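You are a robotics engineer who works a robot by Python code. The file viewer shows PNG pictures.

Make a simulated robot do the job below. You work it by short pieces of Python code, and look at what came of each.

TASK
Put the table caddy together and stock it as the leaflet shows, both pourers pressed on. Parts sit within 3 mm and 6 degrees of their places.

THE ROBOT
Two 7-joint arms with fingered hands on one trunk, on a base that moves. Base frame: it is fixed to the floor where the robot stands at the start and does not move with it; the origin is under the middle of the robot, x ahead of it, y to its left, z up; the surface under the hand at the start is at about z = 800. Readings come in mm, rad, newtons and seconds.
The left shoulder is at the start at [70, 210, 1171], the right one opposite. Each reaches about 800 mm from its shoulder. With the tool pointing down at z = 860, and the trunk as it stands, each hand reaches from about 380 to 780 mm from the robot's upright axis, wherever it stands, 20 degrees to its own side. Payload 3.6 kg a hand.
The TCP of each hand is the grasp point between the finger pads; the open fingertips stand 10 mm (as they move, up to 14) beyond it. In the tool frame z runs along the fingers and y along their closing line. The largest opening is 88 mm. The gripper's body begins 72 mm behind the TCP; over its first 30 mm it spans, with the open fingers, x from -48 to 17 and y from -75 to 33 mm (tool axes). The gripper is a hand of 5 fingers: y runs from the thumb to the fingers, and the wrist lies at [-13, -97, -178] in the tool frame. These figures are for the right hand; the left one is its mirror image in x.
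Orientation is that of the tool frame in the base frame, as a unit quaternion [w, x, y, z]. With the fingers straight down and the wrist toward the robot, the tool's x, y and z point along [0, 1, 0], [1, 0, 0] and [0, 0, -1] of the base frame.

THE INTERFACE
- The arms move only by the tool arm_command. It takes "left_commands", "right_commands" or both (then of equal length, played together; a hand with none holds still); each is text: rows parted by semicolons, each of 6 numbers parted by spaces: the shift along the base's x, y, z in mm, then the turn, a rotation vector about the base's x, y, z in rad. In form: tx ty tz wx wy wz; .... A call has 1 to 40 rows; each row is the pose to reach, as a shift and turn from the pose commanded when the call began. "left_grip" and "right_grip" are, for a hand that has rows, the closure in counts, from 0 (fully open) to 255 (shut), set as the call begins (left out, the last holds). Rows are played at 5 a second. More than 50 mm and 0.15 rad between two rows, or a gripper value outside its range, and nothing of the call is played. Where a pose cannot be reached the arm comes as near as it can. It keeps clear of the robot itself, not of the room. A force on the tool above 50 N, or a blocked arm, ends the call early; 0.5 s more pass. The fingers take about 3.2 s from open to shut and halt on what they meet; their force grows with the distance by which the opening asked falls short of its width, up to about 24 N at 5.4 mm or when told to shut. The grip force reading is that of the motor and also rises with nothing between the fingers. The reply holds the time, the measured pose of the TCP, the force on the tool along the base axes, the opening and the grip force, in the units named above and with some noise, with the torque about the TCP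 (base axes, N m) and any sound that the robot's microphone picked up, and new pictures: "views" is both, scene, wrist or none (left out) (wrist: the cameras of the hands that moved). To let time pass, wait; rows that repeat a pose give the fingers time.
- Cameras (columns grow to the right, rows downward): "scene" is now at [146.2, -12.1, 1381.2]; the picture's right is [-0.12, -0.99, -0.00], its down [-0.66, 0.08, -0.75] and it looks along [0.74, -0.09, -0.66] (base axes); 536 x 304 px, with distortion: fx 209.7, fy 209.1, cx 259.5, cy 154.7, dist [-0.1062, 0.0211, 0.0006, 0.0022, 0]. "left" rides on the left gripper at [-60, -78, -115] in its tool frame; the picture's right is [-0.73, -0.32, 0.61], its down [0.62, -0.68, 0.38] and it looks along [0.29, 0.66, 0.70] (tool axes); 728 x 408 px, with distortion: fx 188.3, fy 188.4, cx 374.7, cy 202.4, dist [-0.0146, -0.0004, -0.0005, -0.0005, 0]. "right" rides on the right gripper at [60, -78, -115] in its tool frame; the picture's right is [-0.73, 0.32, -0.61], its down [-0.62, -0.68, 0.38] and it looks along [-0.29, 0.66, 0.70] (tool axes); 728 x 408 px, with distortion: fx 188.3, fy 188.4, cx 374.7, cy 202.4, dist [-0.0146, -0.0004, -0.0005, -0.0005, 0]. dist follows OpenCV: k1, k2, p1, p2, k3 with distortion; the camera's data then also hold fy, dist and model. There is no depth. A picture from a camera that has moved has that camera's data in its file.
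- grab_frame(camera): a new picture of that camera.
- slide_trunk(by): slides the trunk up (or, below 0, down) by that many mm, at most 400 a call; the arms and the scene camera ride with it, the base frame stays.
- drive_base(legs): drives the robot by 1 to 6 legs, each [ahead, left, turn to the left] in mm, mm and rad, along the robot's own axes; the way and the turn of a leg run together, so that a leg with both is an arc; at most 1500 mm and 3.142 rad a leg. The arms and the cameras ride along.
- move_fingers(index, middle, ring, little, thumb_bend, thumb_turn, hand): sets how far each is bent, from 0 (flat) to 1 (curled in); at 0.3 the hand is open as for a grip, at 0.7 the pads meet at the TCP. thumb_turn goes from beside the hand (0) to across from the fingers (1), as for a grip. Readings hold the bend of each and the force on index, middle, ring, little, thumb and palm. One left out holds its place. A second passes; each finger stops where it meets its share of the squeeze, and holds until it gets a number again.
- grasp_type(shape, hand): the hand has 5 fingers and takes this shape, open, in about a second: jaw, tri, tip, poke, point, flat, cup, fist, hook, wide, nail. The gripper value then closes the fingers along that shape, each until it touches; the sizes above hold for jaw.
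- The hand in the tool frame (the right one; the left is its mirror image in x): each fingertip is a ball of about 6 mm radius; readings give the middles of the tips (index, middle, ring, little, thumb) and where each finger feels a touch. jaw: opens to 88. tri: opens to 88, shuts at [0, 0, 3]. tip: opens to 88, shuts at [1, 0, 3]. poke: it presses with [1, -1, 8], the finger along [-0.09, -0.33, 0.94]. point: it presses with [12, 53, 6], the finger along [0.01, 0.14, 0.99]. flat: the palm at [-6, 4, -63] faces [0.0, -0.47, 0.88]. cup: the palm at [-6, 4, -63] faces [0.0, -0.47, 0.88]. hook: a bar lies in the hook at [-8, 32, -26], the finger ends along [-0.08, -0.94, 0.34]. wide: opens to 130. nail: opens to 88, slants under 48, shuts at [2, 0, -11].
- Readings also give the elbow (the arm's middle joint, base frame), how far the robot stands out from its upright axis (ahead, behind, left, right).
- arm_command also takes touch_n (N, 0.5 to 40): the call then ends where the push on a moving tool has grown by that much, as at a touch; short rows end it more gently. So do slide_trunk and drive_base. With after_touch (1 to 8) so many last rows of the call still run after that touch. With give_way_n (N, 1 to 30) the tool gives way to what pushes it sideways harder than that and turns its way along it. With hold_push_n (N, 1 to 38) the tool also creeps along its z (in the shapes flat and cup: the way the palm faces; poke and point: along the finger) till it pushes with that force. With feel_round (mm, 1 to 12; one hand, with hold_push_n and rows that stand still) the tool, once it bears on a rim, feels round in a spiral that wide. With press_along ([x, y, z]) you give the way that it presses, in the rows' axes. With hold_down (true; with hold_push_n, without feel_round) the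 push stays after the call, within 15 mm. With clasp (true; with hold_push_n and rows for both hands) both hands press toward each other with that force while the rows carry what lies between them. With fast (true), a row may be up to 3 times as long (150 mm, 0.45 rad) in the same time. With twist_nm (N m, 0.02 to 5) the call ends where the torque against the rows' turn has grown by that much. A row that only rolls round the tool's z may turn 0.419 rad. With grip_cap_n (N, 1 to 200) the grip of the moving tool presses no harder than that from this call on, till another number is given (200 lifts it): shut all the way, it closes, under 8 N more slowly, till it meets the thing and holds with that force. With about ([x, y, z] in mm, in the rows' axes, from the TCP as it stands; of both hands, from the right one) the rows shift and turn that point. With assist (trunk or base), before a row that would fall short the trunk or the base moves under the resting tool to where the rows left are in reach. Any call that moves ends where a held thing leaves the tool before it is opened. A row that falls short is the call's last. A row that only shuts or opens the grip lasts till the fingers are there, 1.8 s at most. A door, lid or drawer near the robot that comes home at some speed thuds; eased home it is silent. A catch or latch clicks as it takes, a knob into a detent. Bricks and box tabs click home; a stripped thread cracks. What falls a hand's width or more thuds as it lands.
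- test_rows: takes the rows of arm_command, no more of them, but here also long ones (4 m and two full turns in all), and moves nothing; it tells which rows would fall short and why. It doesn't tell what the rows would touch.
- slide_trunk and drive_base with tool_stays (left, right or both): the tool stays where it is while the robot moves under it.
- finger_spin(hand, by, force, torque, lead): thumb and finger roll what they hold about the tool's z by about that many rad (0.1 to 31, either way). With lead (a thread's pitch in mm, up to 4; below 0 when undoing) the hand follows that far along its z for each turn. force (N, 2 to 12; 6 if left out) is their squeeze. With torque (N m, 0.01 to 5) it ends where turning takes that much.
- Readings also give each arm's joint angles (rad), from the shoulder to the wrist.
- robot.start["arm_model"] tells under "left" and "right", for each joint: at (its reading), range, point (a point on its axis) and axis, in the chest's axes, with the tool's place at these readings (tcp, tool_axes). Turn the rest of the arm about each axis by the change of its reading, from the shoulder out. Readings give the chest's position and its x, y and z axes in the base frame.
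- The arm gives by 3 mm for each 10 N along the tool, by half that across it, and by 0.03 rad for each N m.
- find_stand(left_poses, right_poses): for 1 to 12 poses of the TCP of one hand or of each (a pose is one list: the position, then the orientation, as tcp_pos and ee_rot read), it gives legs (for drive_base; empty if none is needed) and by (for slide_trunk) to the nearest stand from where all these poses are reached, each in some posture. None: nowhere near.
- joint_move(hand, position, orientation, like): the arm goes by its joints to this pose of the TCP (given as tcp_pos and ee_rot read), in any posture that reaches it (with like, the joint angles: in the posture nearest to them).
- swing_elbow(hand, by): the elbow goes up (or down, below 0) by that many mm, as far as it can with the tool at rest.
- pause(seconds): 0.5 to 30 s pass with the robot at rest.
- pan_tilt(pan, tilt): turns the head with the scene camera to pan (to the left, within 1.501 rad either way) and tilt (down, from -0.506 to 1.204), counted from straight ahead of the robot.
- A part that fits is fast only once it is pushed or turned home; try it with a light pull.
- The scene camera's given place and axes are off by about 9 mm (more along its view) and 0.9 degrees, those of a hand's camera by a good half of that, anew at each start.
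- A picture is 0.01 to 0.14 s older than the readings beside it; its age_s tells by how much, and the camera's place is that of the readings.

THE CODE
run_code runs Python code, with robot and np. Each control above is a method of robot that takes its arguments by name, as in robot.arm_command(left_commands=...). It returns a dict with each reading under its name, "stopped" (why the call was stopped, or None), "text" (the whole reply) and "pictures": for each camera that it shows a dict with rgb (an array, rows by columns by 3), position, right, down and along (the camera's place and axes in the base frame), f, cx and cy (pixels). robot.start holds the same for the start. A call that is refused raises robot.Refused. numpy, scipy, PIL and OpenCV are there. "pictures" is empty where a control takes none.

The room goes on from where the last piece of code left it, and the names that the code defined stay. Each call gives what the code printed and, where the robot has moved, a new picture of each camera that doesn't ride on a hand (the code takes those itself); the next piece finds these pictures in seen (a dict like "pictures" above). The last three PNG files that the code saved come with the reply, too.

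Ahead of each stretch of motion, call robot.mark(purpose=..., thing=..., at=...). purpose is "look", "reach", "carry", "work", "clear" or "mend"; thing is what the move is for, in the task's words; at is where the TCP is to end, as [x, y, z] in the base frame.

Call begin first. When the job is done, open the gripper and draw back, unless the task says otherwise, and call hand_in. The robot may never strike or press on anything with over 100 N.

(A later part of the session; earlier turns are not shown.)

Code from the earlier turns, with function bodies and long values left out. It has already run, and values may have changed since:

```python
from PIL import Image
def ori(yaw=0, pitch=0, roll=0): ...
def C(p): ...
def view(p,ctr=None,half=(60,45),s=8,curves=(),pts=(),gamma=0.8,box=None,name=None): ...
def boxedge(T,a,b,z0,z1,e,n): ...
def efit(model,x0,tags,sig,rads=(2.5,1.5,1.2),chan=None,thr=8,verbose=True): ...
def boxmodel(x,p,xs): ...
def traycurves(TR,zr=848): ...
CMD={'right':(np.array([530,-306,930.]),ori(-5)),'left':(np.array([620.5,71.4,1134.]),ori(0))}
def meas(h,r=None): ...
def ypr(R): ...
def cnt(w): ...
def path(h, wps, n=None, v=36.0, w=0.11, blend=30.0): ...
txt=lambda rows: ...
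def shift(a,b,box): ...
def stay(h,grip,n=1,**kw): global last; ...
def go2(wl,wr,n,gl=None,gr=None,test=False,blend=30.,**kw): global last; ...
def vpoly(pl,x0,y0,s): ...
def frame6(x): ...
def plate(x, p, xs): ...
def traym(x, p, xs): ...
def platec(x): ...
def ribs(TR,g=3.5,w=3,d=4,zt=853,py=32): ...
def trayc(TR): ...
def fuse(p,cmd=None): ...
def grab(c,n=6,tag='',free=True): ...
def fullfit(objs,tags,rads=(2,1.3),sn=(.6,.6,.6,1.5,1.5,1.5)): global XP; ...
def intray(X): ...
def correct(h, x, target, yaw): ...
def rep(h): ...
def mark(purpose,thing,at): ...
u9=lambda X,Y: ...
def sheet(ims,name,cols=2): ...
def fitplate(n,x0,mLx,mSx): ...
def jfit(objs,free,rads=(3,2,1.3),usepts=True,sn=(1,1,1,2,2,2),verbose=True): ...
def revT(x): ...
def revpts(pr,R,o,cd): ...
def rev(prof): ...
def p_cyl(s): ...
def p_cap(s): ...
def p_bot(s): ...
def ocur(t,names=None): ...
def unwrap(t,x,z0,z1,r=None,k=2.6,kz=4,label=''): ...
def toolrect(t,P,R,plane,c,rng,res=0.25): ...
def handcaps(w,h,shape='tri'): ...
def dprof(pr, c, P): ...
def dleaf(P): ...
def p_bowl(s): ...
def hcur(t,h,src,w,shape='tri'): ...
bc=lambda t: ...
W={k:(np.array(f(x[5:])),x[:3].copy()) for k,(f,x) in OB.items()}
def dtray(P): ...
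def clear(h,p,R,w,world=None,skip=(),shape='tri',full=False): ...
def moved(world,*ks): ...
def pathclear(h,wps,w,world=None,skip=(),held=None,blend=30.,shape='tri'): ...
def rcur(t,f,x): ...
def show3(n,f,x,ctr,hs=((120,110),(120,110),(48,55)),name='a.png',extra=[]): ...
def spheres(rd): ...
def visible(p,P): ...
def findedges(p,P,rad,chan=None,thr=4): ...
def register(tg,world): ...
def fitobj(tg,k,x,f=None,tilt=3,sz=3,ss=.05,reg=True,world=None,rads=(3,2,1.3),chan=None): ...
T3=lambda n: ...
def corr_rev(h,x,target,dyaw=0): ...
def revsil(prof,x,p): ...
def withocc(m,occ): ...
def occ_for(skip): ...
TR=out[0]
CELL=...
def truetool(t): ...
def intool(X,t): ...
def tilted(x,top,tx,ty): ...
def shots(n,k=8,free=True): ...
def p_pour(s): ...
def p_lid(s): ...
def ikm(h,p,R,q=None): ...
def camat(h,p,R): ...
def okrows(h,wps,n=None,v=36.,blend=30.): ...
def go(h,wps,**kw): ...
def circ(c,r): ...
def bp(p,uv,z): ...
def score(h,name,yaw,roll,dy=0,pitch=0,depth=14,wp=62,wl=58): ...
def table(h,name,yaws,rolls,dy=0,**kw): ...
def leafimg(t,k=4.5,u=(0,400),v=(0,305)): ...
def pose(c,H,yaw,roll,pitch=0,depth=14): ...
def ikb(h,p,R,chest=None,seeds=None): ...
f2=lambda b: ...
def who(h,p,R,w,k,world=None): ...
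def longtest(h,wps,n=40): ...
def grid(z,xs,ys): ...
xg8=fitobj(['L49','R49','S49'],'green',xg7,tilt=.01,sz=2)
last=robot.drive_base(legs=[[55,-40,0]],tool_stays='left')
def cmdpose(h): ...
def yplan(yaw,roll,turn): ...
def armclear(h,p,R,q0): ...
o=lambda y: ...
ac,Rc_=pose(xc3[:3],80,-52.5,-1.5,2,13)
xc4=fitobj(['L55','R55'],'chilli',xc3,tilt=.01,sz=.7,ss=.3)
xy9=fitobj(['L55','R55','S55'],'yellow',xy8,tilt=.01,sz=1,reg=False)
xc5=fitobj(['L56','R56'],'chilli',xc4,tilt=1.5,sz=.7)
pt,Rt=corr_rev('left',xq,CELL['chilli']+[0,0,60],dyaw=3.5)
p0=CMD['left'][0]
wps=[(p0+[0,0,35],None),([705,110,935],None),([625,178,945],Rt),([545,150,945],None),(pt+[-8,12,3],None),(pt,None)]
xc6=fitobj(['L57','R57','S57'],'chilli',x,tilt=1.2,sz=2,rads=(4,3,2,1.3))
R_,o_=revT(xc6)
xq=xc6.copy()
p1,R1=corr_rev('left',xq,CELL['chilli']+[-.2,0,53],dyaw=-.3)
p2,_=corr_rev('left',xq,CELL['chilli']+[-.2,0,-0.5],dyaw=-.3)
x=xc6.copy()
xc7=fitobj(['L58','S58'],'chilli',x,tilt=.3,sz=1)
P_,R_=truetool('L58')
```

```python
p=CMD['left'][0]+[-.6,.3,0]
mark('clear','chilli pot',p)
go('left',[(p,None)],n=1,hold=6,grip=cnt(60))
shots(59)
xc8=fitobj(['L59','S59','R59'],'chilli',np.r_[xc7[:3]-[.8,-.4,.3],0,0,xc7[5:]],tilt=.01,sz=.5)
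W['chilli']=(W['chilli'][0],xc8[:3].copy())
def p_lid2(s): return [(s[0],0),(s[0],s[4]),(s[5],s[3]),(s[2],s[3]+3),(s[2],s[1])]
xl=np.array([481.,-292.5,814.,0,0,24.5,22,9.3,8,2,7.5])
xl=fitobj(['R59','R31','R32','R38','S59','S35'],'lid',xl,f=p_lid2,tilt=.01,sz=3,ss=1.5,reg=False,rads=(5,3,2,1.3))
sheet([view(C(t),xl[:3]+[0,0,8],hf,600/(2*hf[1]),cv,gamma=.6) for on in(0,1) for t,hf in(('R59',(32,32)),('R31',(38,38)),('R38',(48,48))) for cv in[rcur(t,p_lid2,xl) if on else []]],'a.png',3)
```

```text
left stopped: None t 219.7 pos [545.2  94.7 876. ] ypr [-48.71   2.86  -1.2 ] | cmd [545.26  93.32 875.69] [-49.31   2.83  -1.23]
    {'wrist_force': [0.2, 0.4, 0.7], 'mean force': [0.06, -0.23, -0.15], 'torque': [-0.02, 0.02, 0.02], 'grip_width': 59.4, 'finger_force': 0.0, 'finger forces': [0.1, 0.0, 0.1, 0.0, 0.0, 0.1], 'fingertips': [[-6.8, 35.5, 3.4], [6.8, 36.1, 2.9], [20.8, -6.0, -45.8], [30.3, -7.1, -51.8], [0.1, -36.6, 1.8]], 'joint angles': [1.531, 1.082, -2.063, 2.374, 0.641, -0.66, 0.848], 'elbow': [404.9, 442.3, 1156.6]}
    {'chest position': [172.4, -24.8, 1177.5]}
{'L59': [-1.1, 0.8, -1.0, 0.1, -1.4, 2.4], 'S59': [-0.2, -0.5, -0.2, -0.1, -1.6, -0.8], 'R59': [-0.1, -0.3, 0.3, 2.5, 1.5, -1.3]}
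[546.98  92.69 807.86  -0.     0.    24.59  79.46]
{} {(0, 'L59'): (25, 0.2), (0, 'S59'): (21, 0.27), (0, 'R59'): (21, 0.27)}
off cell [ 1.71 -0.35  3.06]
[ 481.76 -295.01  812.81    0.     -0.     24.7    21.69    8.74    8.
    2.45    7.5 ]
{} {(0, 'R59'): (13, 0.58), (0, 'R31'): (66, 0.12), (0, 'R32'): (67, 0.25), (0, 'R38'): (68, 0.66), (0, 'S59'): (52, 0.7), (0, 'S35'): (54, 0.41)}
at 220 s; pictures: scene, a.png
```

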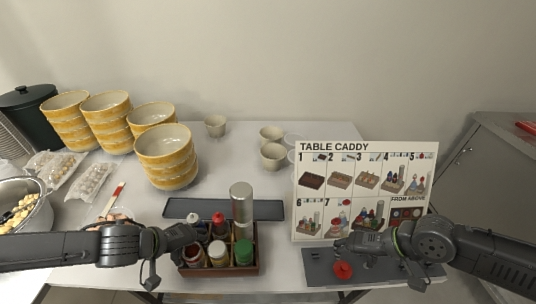

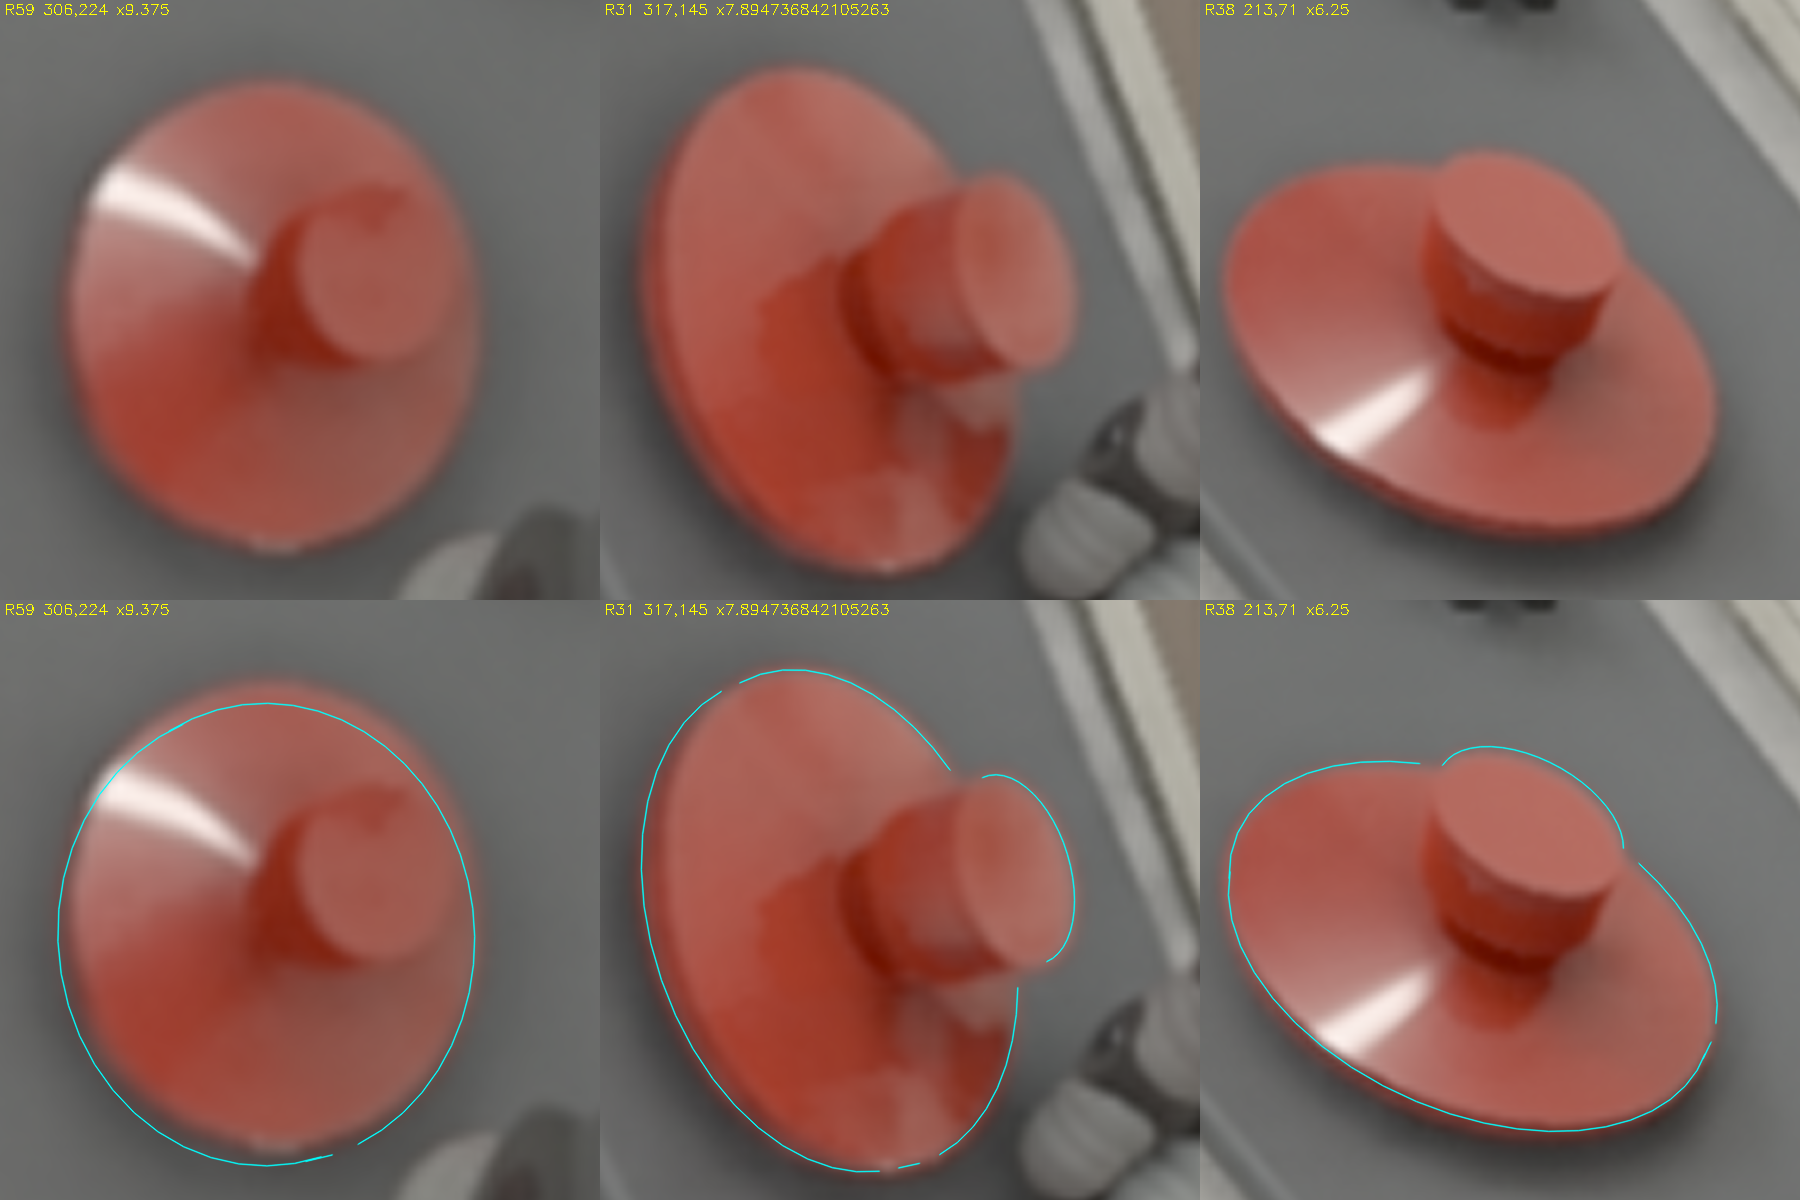

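```python
xl2=fitobj(['R59'],'lid',xl+np.r_[-1,2.2,np.zeros(9)],f=p_lid2,tilt=.01,sz=.5,reg=False,rads=(4,2,1.3))
W['lid']=(np.array(p_lid2(xl2[5:])),xl2[:3].copy())
d=CMD['right'][1].apply(intool(xl2[:3]+[0,0,19.2],'R59'));pl=CMD['right'][0]+d;print(d,pl,truetool('R59')[0])
pL=CMD['left'][0]
wl=[(pL+[-1,1,50],None),([545,150,940],ori(-62,1,0)),([585,215,920],ori(-80))]
print(pathclear('left',wl,59),okrows('left',wl))
pc_=xc8[:3]+[0,0,79.5+19.2]
for yaw in(40,50,60,70): print(yaw,clear('right',pc_,ori(yaw),36,skip=('chilli',),full=True),f2(ikb('right',pc_,ori(yaw))))
for xm,ym in((480,80),(490,75),(480,90)):
    wr=[(pl,None),(pl+[0,0,45],ori(62)),([xm,-150,900],ori(ym)),([xm,-20,935],ori(ym-5)),([510,75,942],ori(55)),(pc_+[0,0,20],ori(50)),(pc_,None)]
    print(xm,ym,okrows('right',wr),pathclear('right',wr[1:-1],16))
```

```text
[ 482.73 -292.97  812.96    0.     -0.     24.71   21.69    8.74    8.
    2.45    7.5 ]
{} {(0, 'R59'): (48, 0.15)}
[  0.04   0.21 -47.23] [ 482.34 -293.99  832.47] [ 482.47 -293.34  879.39]
{'blue': 8.8, 'brown': 20.3, 'chilli': 3.3, 'yellow': 8.2, 'white': 10.8, 'tray': 11.6} (True, 'every row is in reach')
40 {'blue': 16.8, 'yellow': 21.2, 'white': 14.8}   0.0/0.38
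50 {'blue': 18.8, 'yellow': 17.8, 'white': 12.4}   0.0/0.48
60 {'blue': 16.2, 'yellow': 15.0, 'white': 9.7}   0.0/0.50
70 {'tube': 18.9, 'blue': 15.4, 'yellow': 13.1, 'white': 8.9}   0.0/0.54
480 80 (True, 'every row is in reach') {'white': 23.0, 'chilli': 29.4}
490 75 (True, 'every row is in reach') {'green': 23.1, 'white': 23.0, 'chilli': 29.4}
480 90 (True, 'every row is in reach') {'white': 23.0, 'chilli': 29.4}
at 220 s; pictures: scene
```

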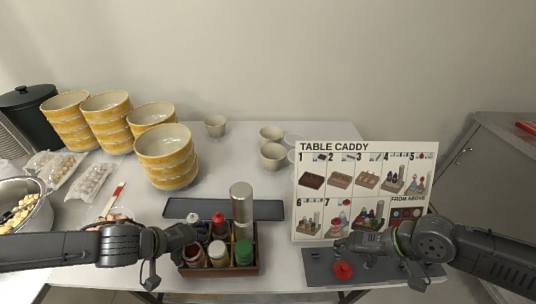

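```python
mark('clear','chilli pot',wl[-1][0])
go('left',wl,v=32,blend=20)
pl[2]=832.2
mark('reach','chilli pot lid',pl)
go('right',[(pl,None)],n=6,grip=cnt(34),grip_cap_n=10)
shots(60)
xl3=fitobj(['R60'],'lid',xl2,f=p_lid2,tilt=.01,sz=.7,reg=False,rads=(4,2,1.3))
print(intool(xl3[:3]+[0,0,16],'R60'))
xc9=fitobj(['L60','S60'],'chilli',xc8,tilt=.01,sz=.5)
sheet([view(C('R60'),xl[:3]+[0,0,15],(70,60),7,rcur('R60',p_lid2,xl3),gamma=.7),view(C('L60'),xc9[:3]+[0,0,75],(70,60),7,rcur('L60',p_cyl,xc9)+trayc(TR),gamma=.7)],'a.png')
```

```text
left stopped: None t 222.2 pos [583.8 215.1 919.3] ypr [-79.44   0.56  -0.17] | cmd [585. 215. 920.] [-80.  -0.   0.]
    {'wrist_force': [0.3, -0.3, -0.5], 'torque': [0.03, -0.01, 0.01], 'grip_width': 59.4, 'finger_force': 0.1, 'finger forces': [0.0, 0.0, 0.0, 0.0, 0.1, 0.0], 'fingertips': [[-6.8, 35.5, 3.4], [6.8, 36.1, 2.9], [20.8, -6.0, -45.8], [30.3, -7.1, -51.8], [0.1, -36.6, 1.8]], 'joint angles': [1.775, 1.297, -2.072, 2.011, 2.04, -0.812, -0.963], 'elbow': [347.5, 475.3, 1186.7]}
    {'chest position': [172.4, -24.4, 1177.5]}
right stopped: None t 224.0 pos [ 482.  -293.9  832.4] ypr [55.34  0.14 -0.08] | cmd [ 482.34 -293.99  832.2 ] [55. -0.  0.]
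    {'wrist_force': [-1.0, -0.7, 0.5], 'torque': [0.01, 0.02, 0.0], 'grip_width': 34.9, 'finger_force': 0.0, 'finger forces': [0.0, 0.0, 0.1, 0.1, 0.0, 0.1], 'fingertips': [[7.2, 22.7, 3.3], [-6.8, 23.2, 2.9], [-21.2, -6.0, -46.9], [-30.9, -6.9, -52.4], [-0.7, -24.0, 1.8]], 'joint angles': [1.583, 1.635, -2.269, 2.307, 1.295, -0.449, -0.339], 'elbow': [243.3, -546.0, 1159.2]}
    {'chest position': [172.5, -24.4, 1177.5]}
[ 482.04 -294.55  813.      0.     -0.     24.71   21.69    8.75    8.
    2.45    7.5 ]
{} {(0, 'R60'): (38, 0.13)}
[-0.06 -0.46  3.04]
{'L60': [-0.8, -0.4, -0.7, 0.3, 2.0, -2.5], 'S60': [-0.2, -0.2, 0.1, -0.2, -1.2, -0.7]}
[545.59  92.5  808.37  -0.     0.    24.61  79.46]
{} {(0, 'L60'): (42, 0.19), (0, 'S60'): (39, 0.47)}
off cell [ 0.34 -0.62  3.57]
at 224 s; pictures: scene, a.png
```

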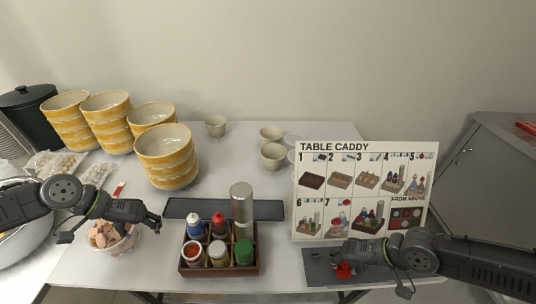

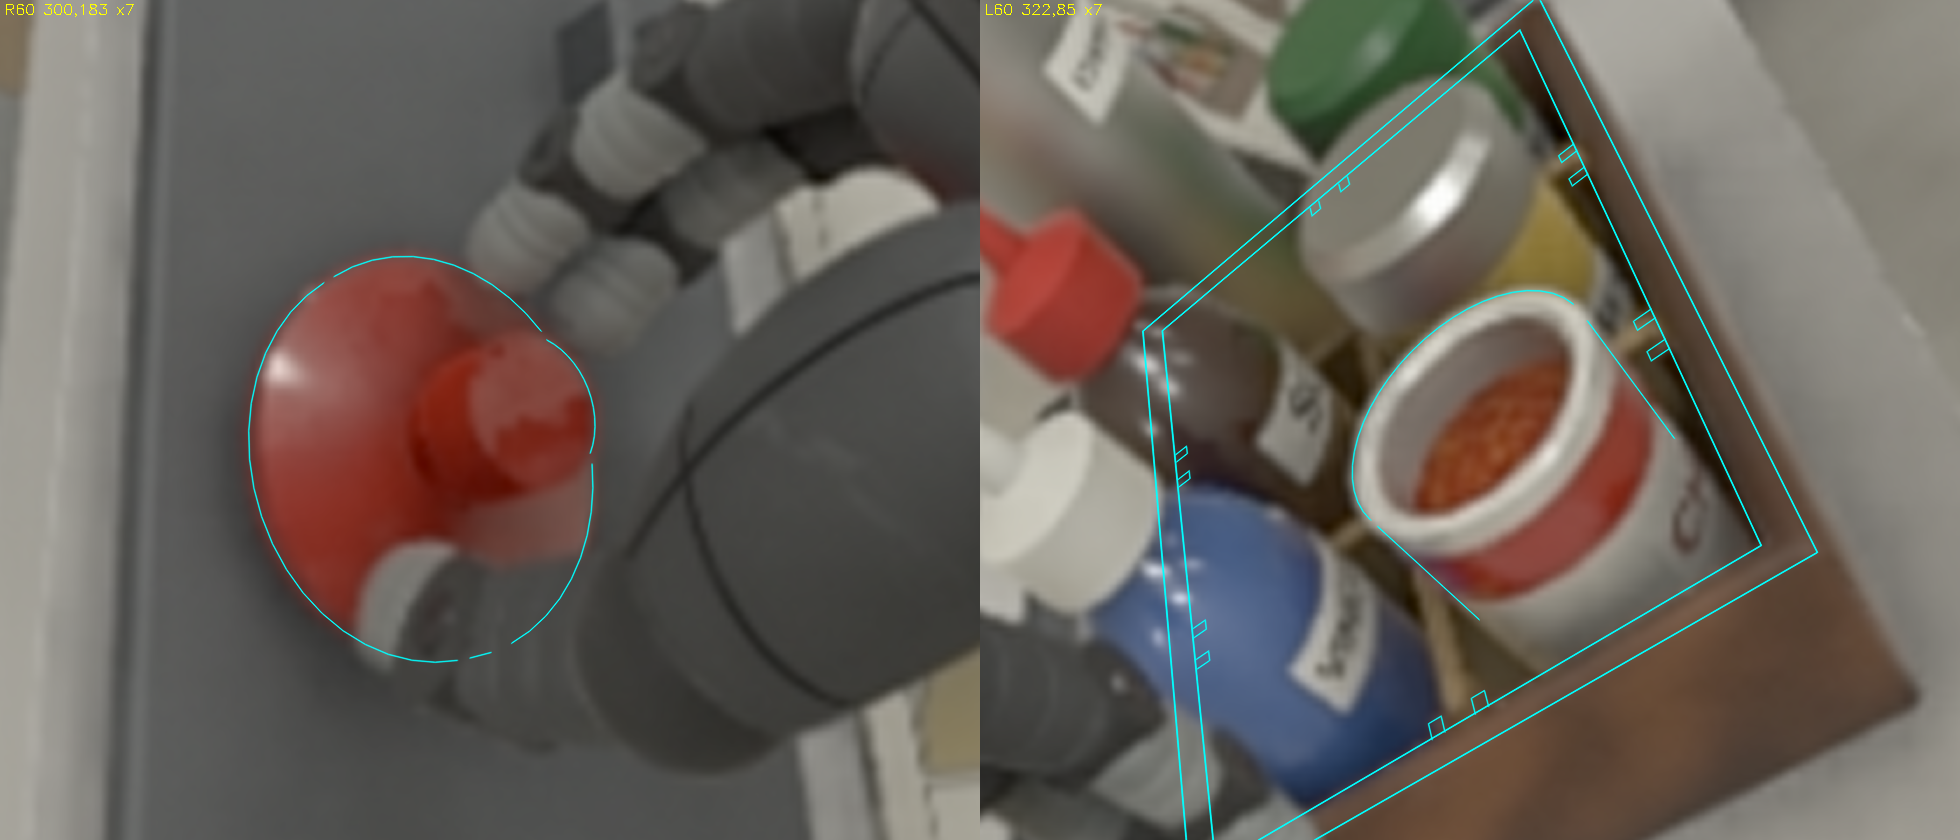

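```python
W['chilli']=(W['chilli'][0],xc9[:3].copy())
stay('right',255,grip_cap_n=10)
grab('right',8,'R61')
xl4=fitobj(['R61'],'lid',xl3,f=p_lid2,tilt=3,sz=.7,reg=False,rads=(4,2,1.3))
W['lid']=(np.array([(19,-6),(19,-.1)]+p_lid2(xl4[5:])),xl4[:3].copy())
rim=np.array([545.9,92.6,887.6])
xq=xl4.copy();xq[3:5]*=.7
pt,Rt=corr_rev('right',xq,rim+[0,0,20],dyaw=-12);p0=CMD['right'][0]
wr=[(p0+[0,0,45],ori(60)),([484,-150,915],ori(75)),([484,-20,942],ori(70)),([510,80,944],ori(50)),(pt+[-4,0,8],Rt),(pt,None)]
print(pt,ypr(Rt),okrows('right',wr),pathclear('right',wr,14,held='lid'))
view(C('R61'),xl[:3]+[0,0,15],(70,60),7,rcur('R61',p_lid2,xl4),gamma=.7,name='a.png');
```

```text
right stopped: None t 226.1 pos [ 482.  -293.8  832.3] ypr [55.34  0.29 -0.15] | cmd [ 482.34 -293.99  832.2 ] [55. -0.  0.]
    {'wrist_force': [-1.1, -0.5, 0.2], 'mean force': [-0.06, 0.05, 0.04], 'torque': [0.01, -0.02, 0.03], 'grip_width': 11.0, 'finger_force': 10.0, 'finger forces': [4.1, 4.5, 0.0, 0.1, 9.1, 0.0], 'fingertips': [[8.1, 9.2, 3.0], [-8.3, 8.4, 3.2], [-20.7, -6.1, -51.0], [-30.3, -7.7, -55.8], [-0.2, -14.0, 1.4]], 'touch': [[5.1, 6.5, 3.9], [-5.0, 6.2, 3.1], None, None, [-0.8, -10.1, 2.2]], 'joint angles': [1.583, 1.635, -2.269, 2.307, 1.293, -0.447, -0.339], 'elbow': [244.7, -541.9, 1159.3]}
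    {'chest position': [172.5, -24.4, 1177.5]}
[ 481.66 -295.79  813.17    1.25    0.86   24.71   21.69    8.75    8.
    2.45    7.5 ]
{} {(0, 'R61'): (34, 0.34)}
[546.81  94.54 926.6 ] [43.   -0.37 -1.  ] (True, 'every row is in reach') {'table': 23.6, 'held-green': 20.2, 'held-yellow': 19.4, 'held-chilli': 12.6, 'white': 24.6, 'held-blue': 21.9, 'held-white': 26.2, 'blue': 29.9, 'chilli': 28.7}
at 226 s; pictures: scene, a.png
```

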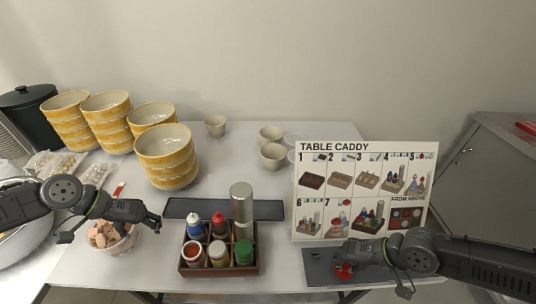

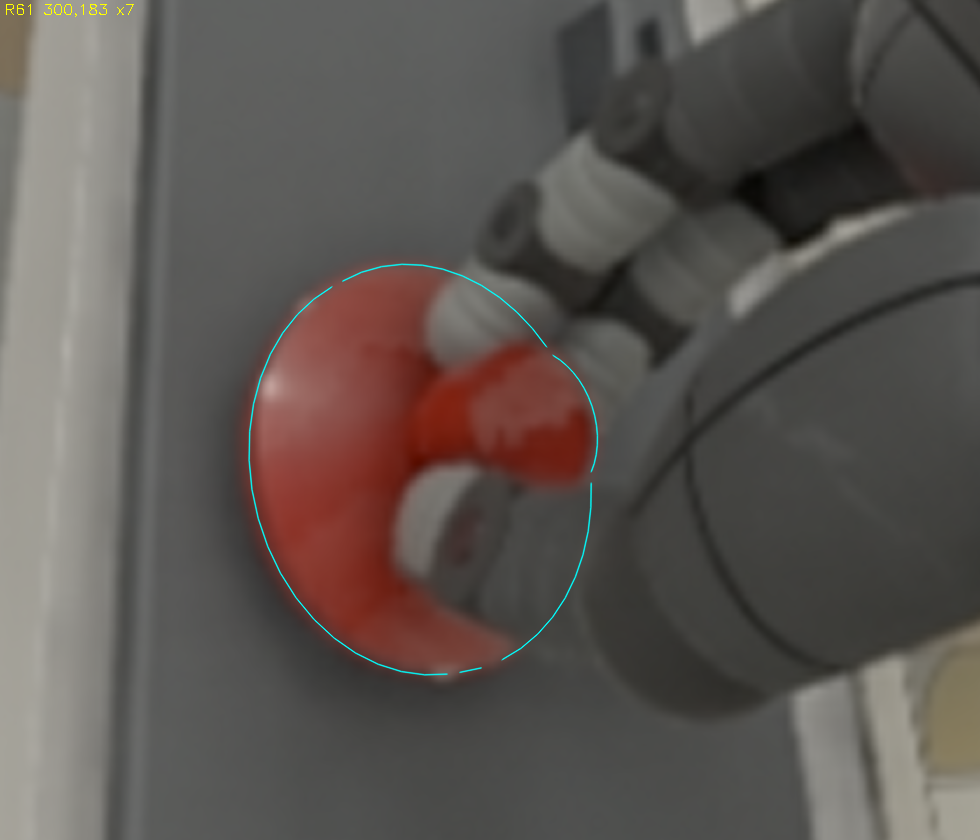

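```python
mark('carry','chilli pot lid',pt-[0,0,20])
go('right',wr,v=36)
shots(62)
x=xl4.copy();x[:3]=rim+[0,0,20];x[3:5]=0
xl5=fitobj(['L62','R62'],'lid',x,f=p_lid2,tilt=3,sz=3,ss=.3,rads=(4,3,2,1.3))
W['lid']=(W['lid'][0],xl5[:3].copy())
xc10=fitobj(['L62','R62'],'chilli',xc9,tilt=.01,sz=.7,reg=False)
sheet([view(C(t),rim+[0,0,12],hf,900/(2*hf[1]),cv,gamma=.7) for on in(0,1) for t,hf in(('L62',(45,42)),('R62',(58,54))) for cv in[rcur(t,p_lid2,xl5)+rcur(t,p_cyl,xc10) if on else []]],'a.png')
```

```text
right stopped: None t 230.8 pos [546.9  94.8 926.6] ypr [43.48 -0.18 -1.32] | cmd [546.81  94.54 926.6 ] [43.   -0.37 -1.  ]
    {'wrist_force': [0.0, -0.8, -0.8], 'torque': [0.02, 0.0, 0.0], 'grip_width': 10.6, 'finger_force': 9.9, 'finger forces': [4.8, 4.9, 0.0, 0.0, 9.6, 0.0], 'fingertips': [[8.1, 9.2, 3.0], [-6.1, 9.3, 2.8], [-21.0, -4.5, -54.7], [-31.1, -4.7, -60.4], [0.5, -13.9, 2.0]], 'touch': [[6.0, 6.4, 2.8], [-5.0, 5.9, 3.0], None, None, [0.1, -10.6, 1.9]], 'joint angles': [1.473, 0.18, -1.73, 2.058, 0.778, -1.243, 1.267], 'elbow': [546.6, -260.5, 1145.1]}
    {'chest position': [172.4, -22.6, 1176.8]}
{'L62': [-0.5, 0.2, -0.7, -0.3, 3.0, -1.8], 'R62': [-0.7, -0.7, 0.1, 2.4, 0.9, -0.8]}
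[545.22  94.21 905.97  -3.02   2.02  24.8   21.68   8.83   8.     2.51
   7.5 ]
{} {(0, 'L62'): (41, 0.24), (0, 'R62'): (33, 0.29)}
[545.48  92.92 808.67  -0.     0.    24.67  79.46]
{} {(0, 'L62'): (25, 0.63), (0, 'R62'): (19, 0.47)}
off cell [ 0.2  -0.21  3.87]
at 231 s; pictures: scene, a.png
```

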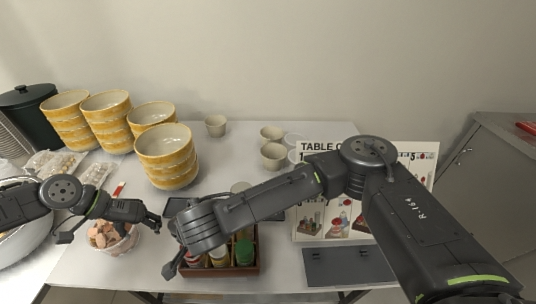

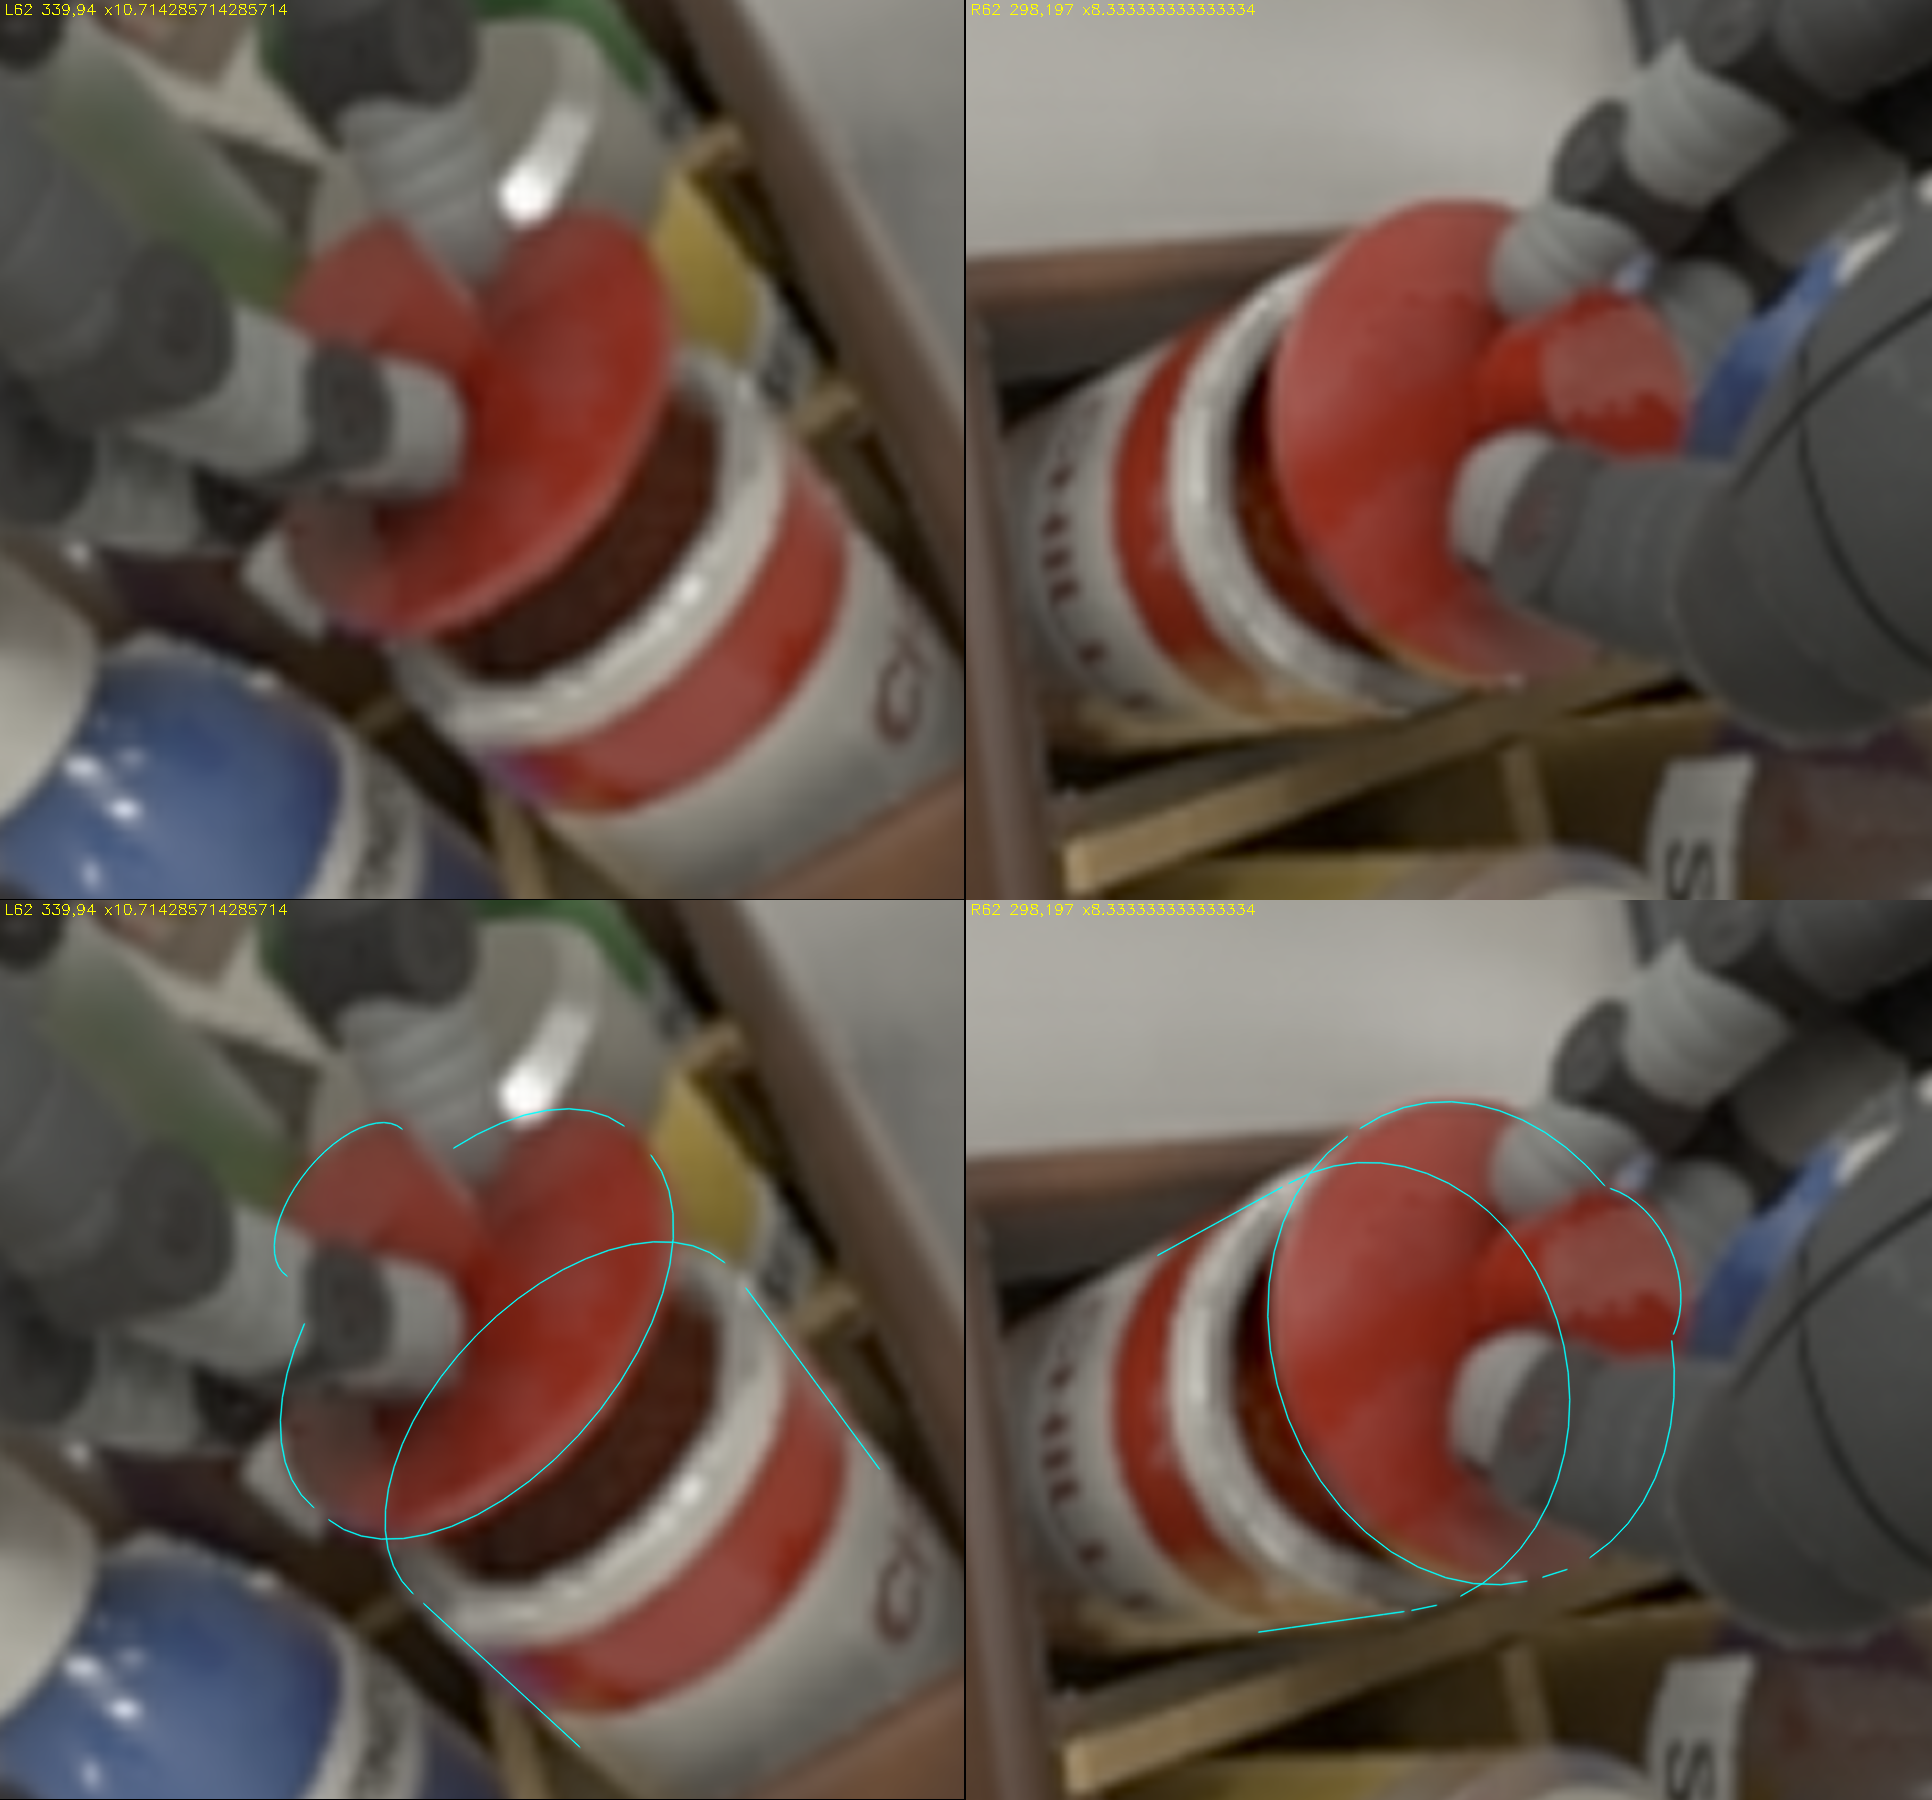

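```python
def carry_x(x,t0,t1):
    P0,R0=truetool(t0);P1,R1=truetool(t1);D=R1*R0.inv();y=x.copy();y[:3]=P1+D.apply(x[:3]-P0);ax=D.apply(revT(x)[0][:,2]);y[3:5]=np.degrees([-ax[1],ax[0]]);return y
xa=carry_x(xl4,'R61','R62');print(xa[:5],carry_x(xl3,'R60','R62')[:5])
xl6=fitobj(['L62','R62'],'lid',xl5,f=p_lid2,tilt=4,sz=3,ss=.3,reg=False,chan=np.array([1.,-1,0]),rads=(2,1.3))
sheet([view(C(t),box=(325,210,395,290),s=9,curves=cv,gamma=.7) for t,cv in(('R61',rcur('R61',p_lid2,xl4)),('R62',rcur('R62',p_lid2,xa)),('R62',rcur('R62',p_lid2,xl6)))]+[view(C('L62'),box=(350,100,420,170),s=9,curves=rcur('L62',p_lid2,x_),gamma=.7) for x_ in(xl5,xa,xl6)],'a.png',3)
```

```text
[545.66  93.84 907.46   0.39   0.06] [546.33  95.06 907.2   -0.99  -0.58]
[545.24  94.27 906.12  -4.17   1.52  24.53  21.62   8.91   8.     2.57
   7.5 ]
{} {(0, 'L62'): (41, 0.16), (0, 'R62'): (30, 0.37)}
at 231 s; pictures: a.png
```

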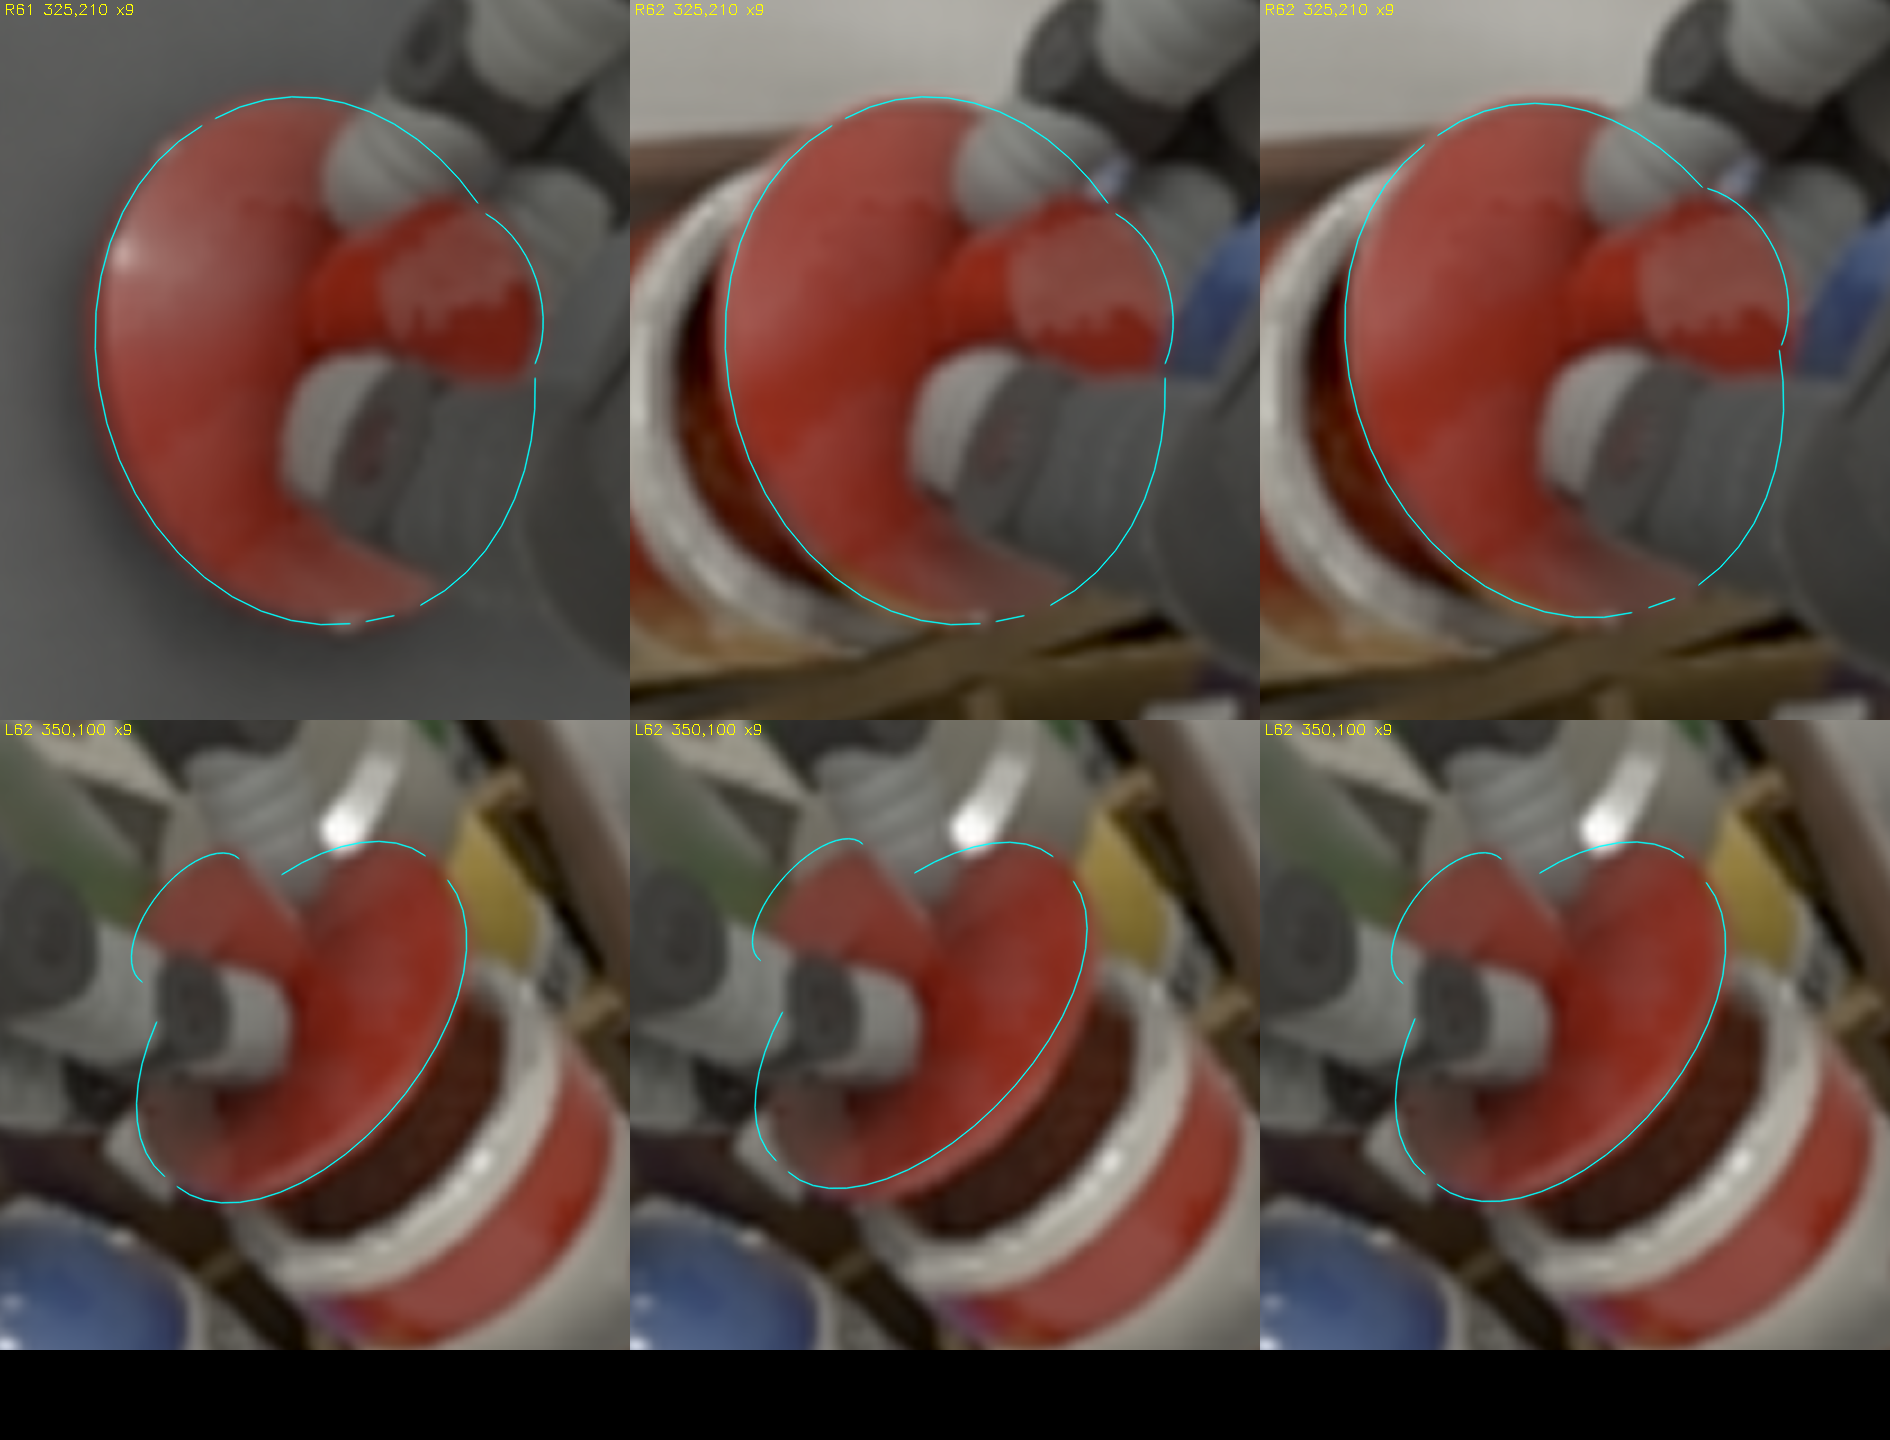

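```python
xq=xl5.copy();xq[:5]=[545.3,94.1,906.5,-1.6,.3];rim=np.array([545.6,92.8,887.9])
p1,R1=corr_rev('right',xq,rim+[0,0,12]);p2,_=corr_rev('right',xq,rim+[0,0,-4])
go('right',[(p1,R1),(p2,None)],n=10,blend=3,touch_n=3)
grab('left',8,'L63');grab('right',8,'R63',False)
x=xl5.copy();x[:3]=rim+[0,0,CMD['right'][0][2]-p2[2]-4];x[3:5]=0;print(x[:3])
xl7=fitobj(['L63','R63'],'lid',x,f=p_lid2,tilt=2,sz=2,ss=.05)
sheet([view(C(t),rim+[0,0,5],hf,900/(2*hf[1]),cv,gamma=.7) for on in(0,1) for t,hf in(('L63',(45,42)),('R63',(58,54))) for cv in[rcur(t,p_lid2,xl7)+rcur(t,p_cyl,xc10) if on else []]],'a.png')
```

```text
right stopped: stopped in row 10 (right hand): the force on the tool changed by as much as was asked; the commanded pose now lies on the row's line, as far along as the tool got t 233.2 pos [546.8  92.3 908.6] ypr [43.48  1.07 -0.16] | cmd [547.01  92.68 908.6 ] [42.99  0.94 -0.03]
    {'wrist_force': [-0.1, 0.1, 0.0], 'torque': [-0.02, -0.04, 0.0], 'grip_width': 10.7, 'finger_force': 10.4, 'finger forces': [4.9, 5.0, 0.0, 0.0, 10.3, 0.0], 'fingertips': [[8.1, 9.2, 3.0], [-6.1, 9.3, 2.8], [-21.0, -4.5, -54.7], [-31.1, -4.7, -60.4], [0.5, -13.9, 2.0]], 'touch': [[5.8, 6.4, 2.7], [-4.3, 6.5, 2.9], None, None, [0.0, -10.2, 1.7]], 'joint angles': [1.422, 0.202, -1.754, 2.061, 0.702, -1.21, 1.281], 'elbow': [542.7, -268.0, 1126.3]}
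    {'chest position': [172.4, -22.7, 1176.7]}
[545.6   92.8  888.48]
{'L63': [-0.4, 0.2, -0.7, -0.2, 3.0, -1.6], 'R63': [-1.1, -0.9, 0.1, 1.9, 1.4, 0.5]}
[545.23  93.59 889.14   0.27   0.66  24.81  21.68   8.83   8.     2.51
   7.5 ]
{} {(0, 'L63'): (16, 0.13), (0, 'R63'): (15, 0.23)}
at 233 s; pictures: scene, a.png
```

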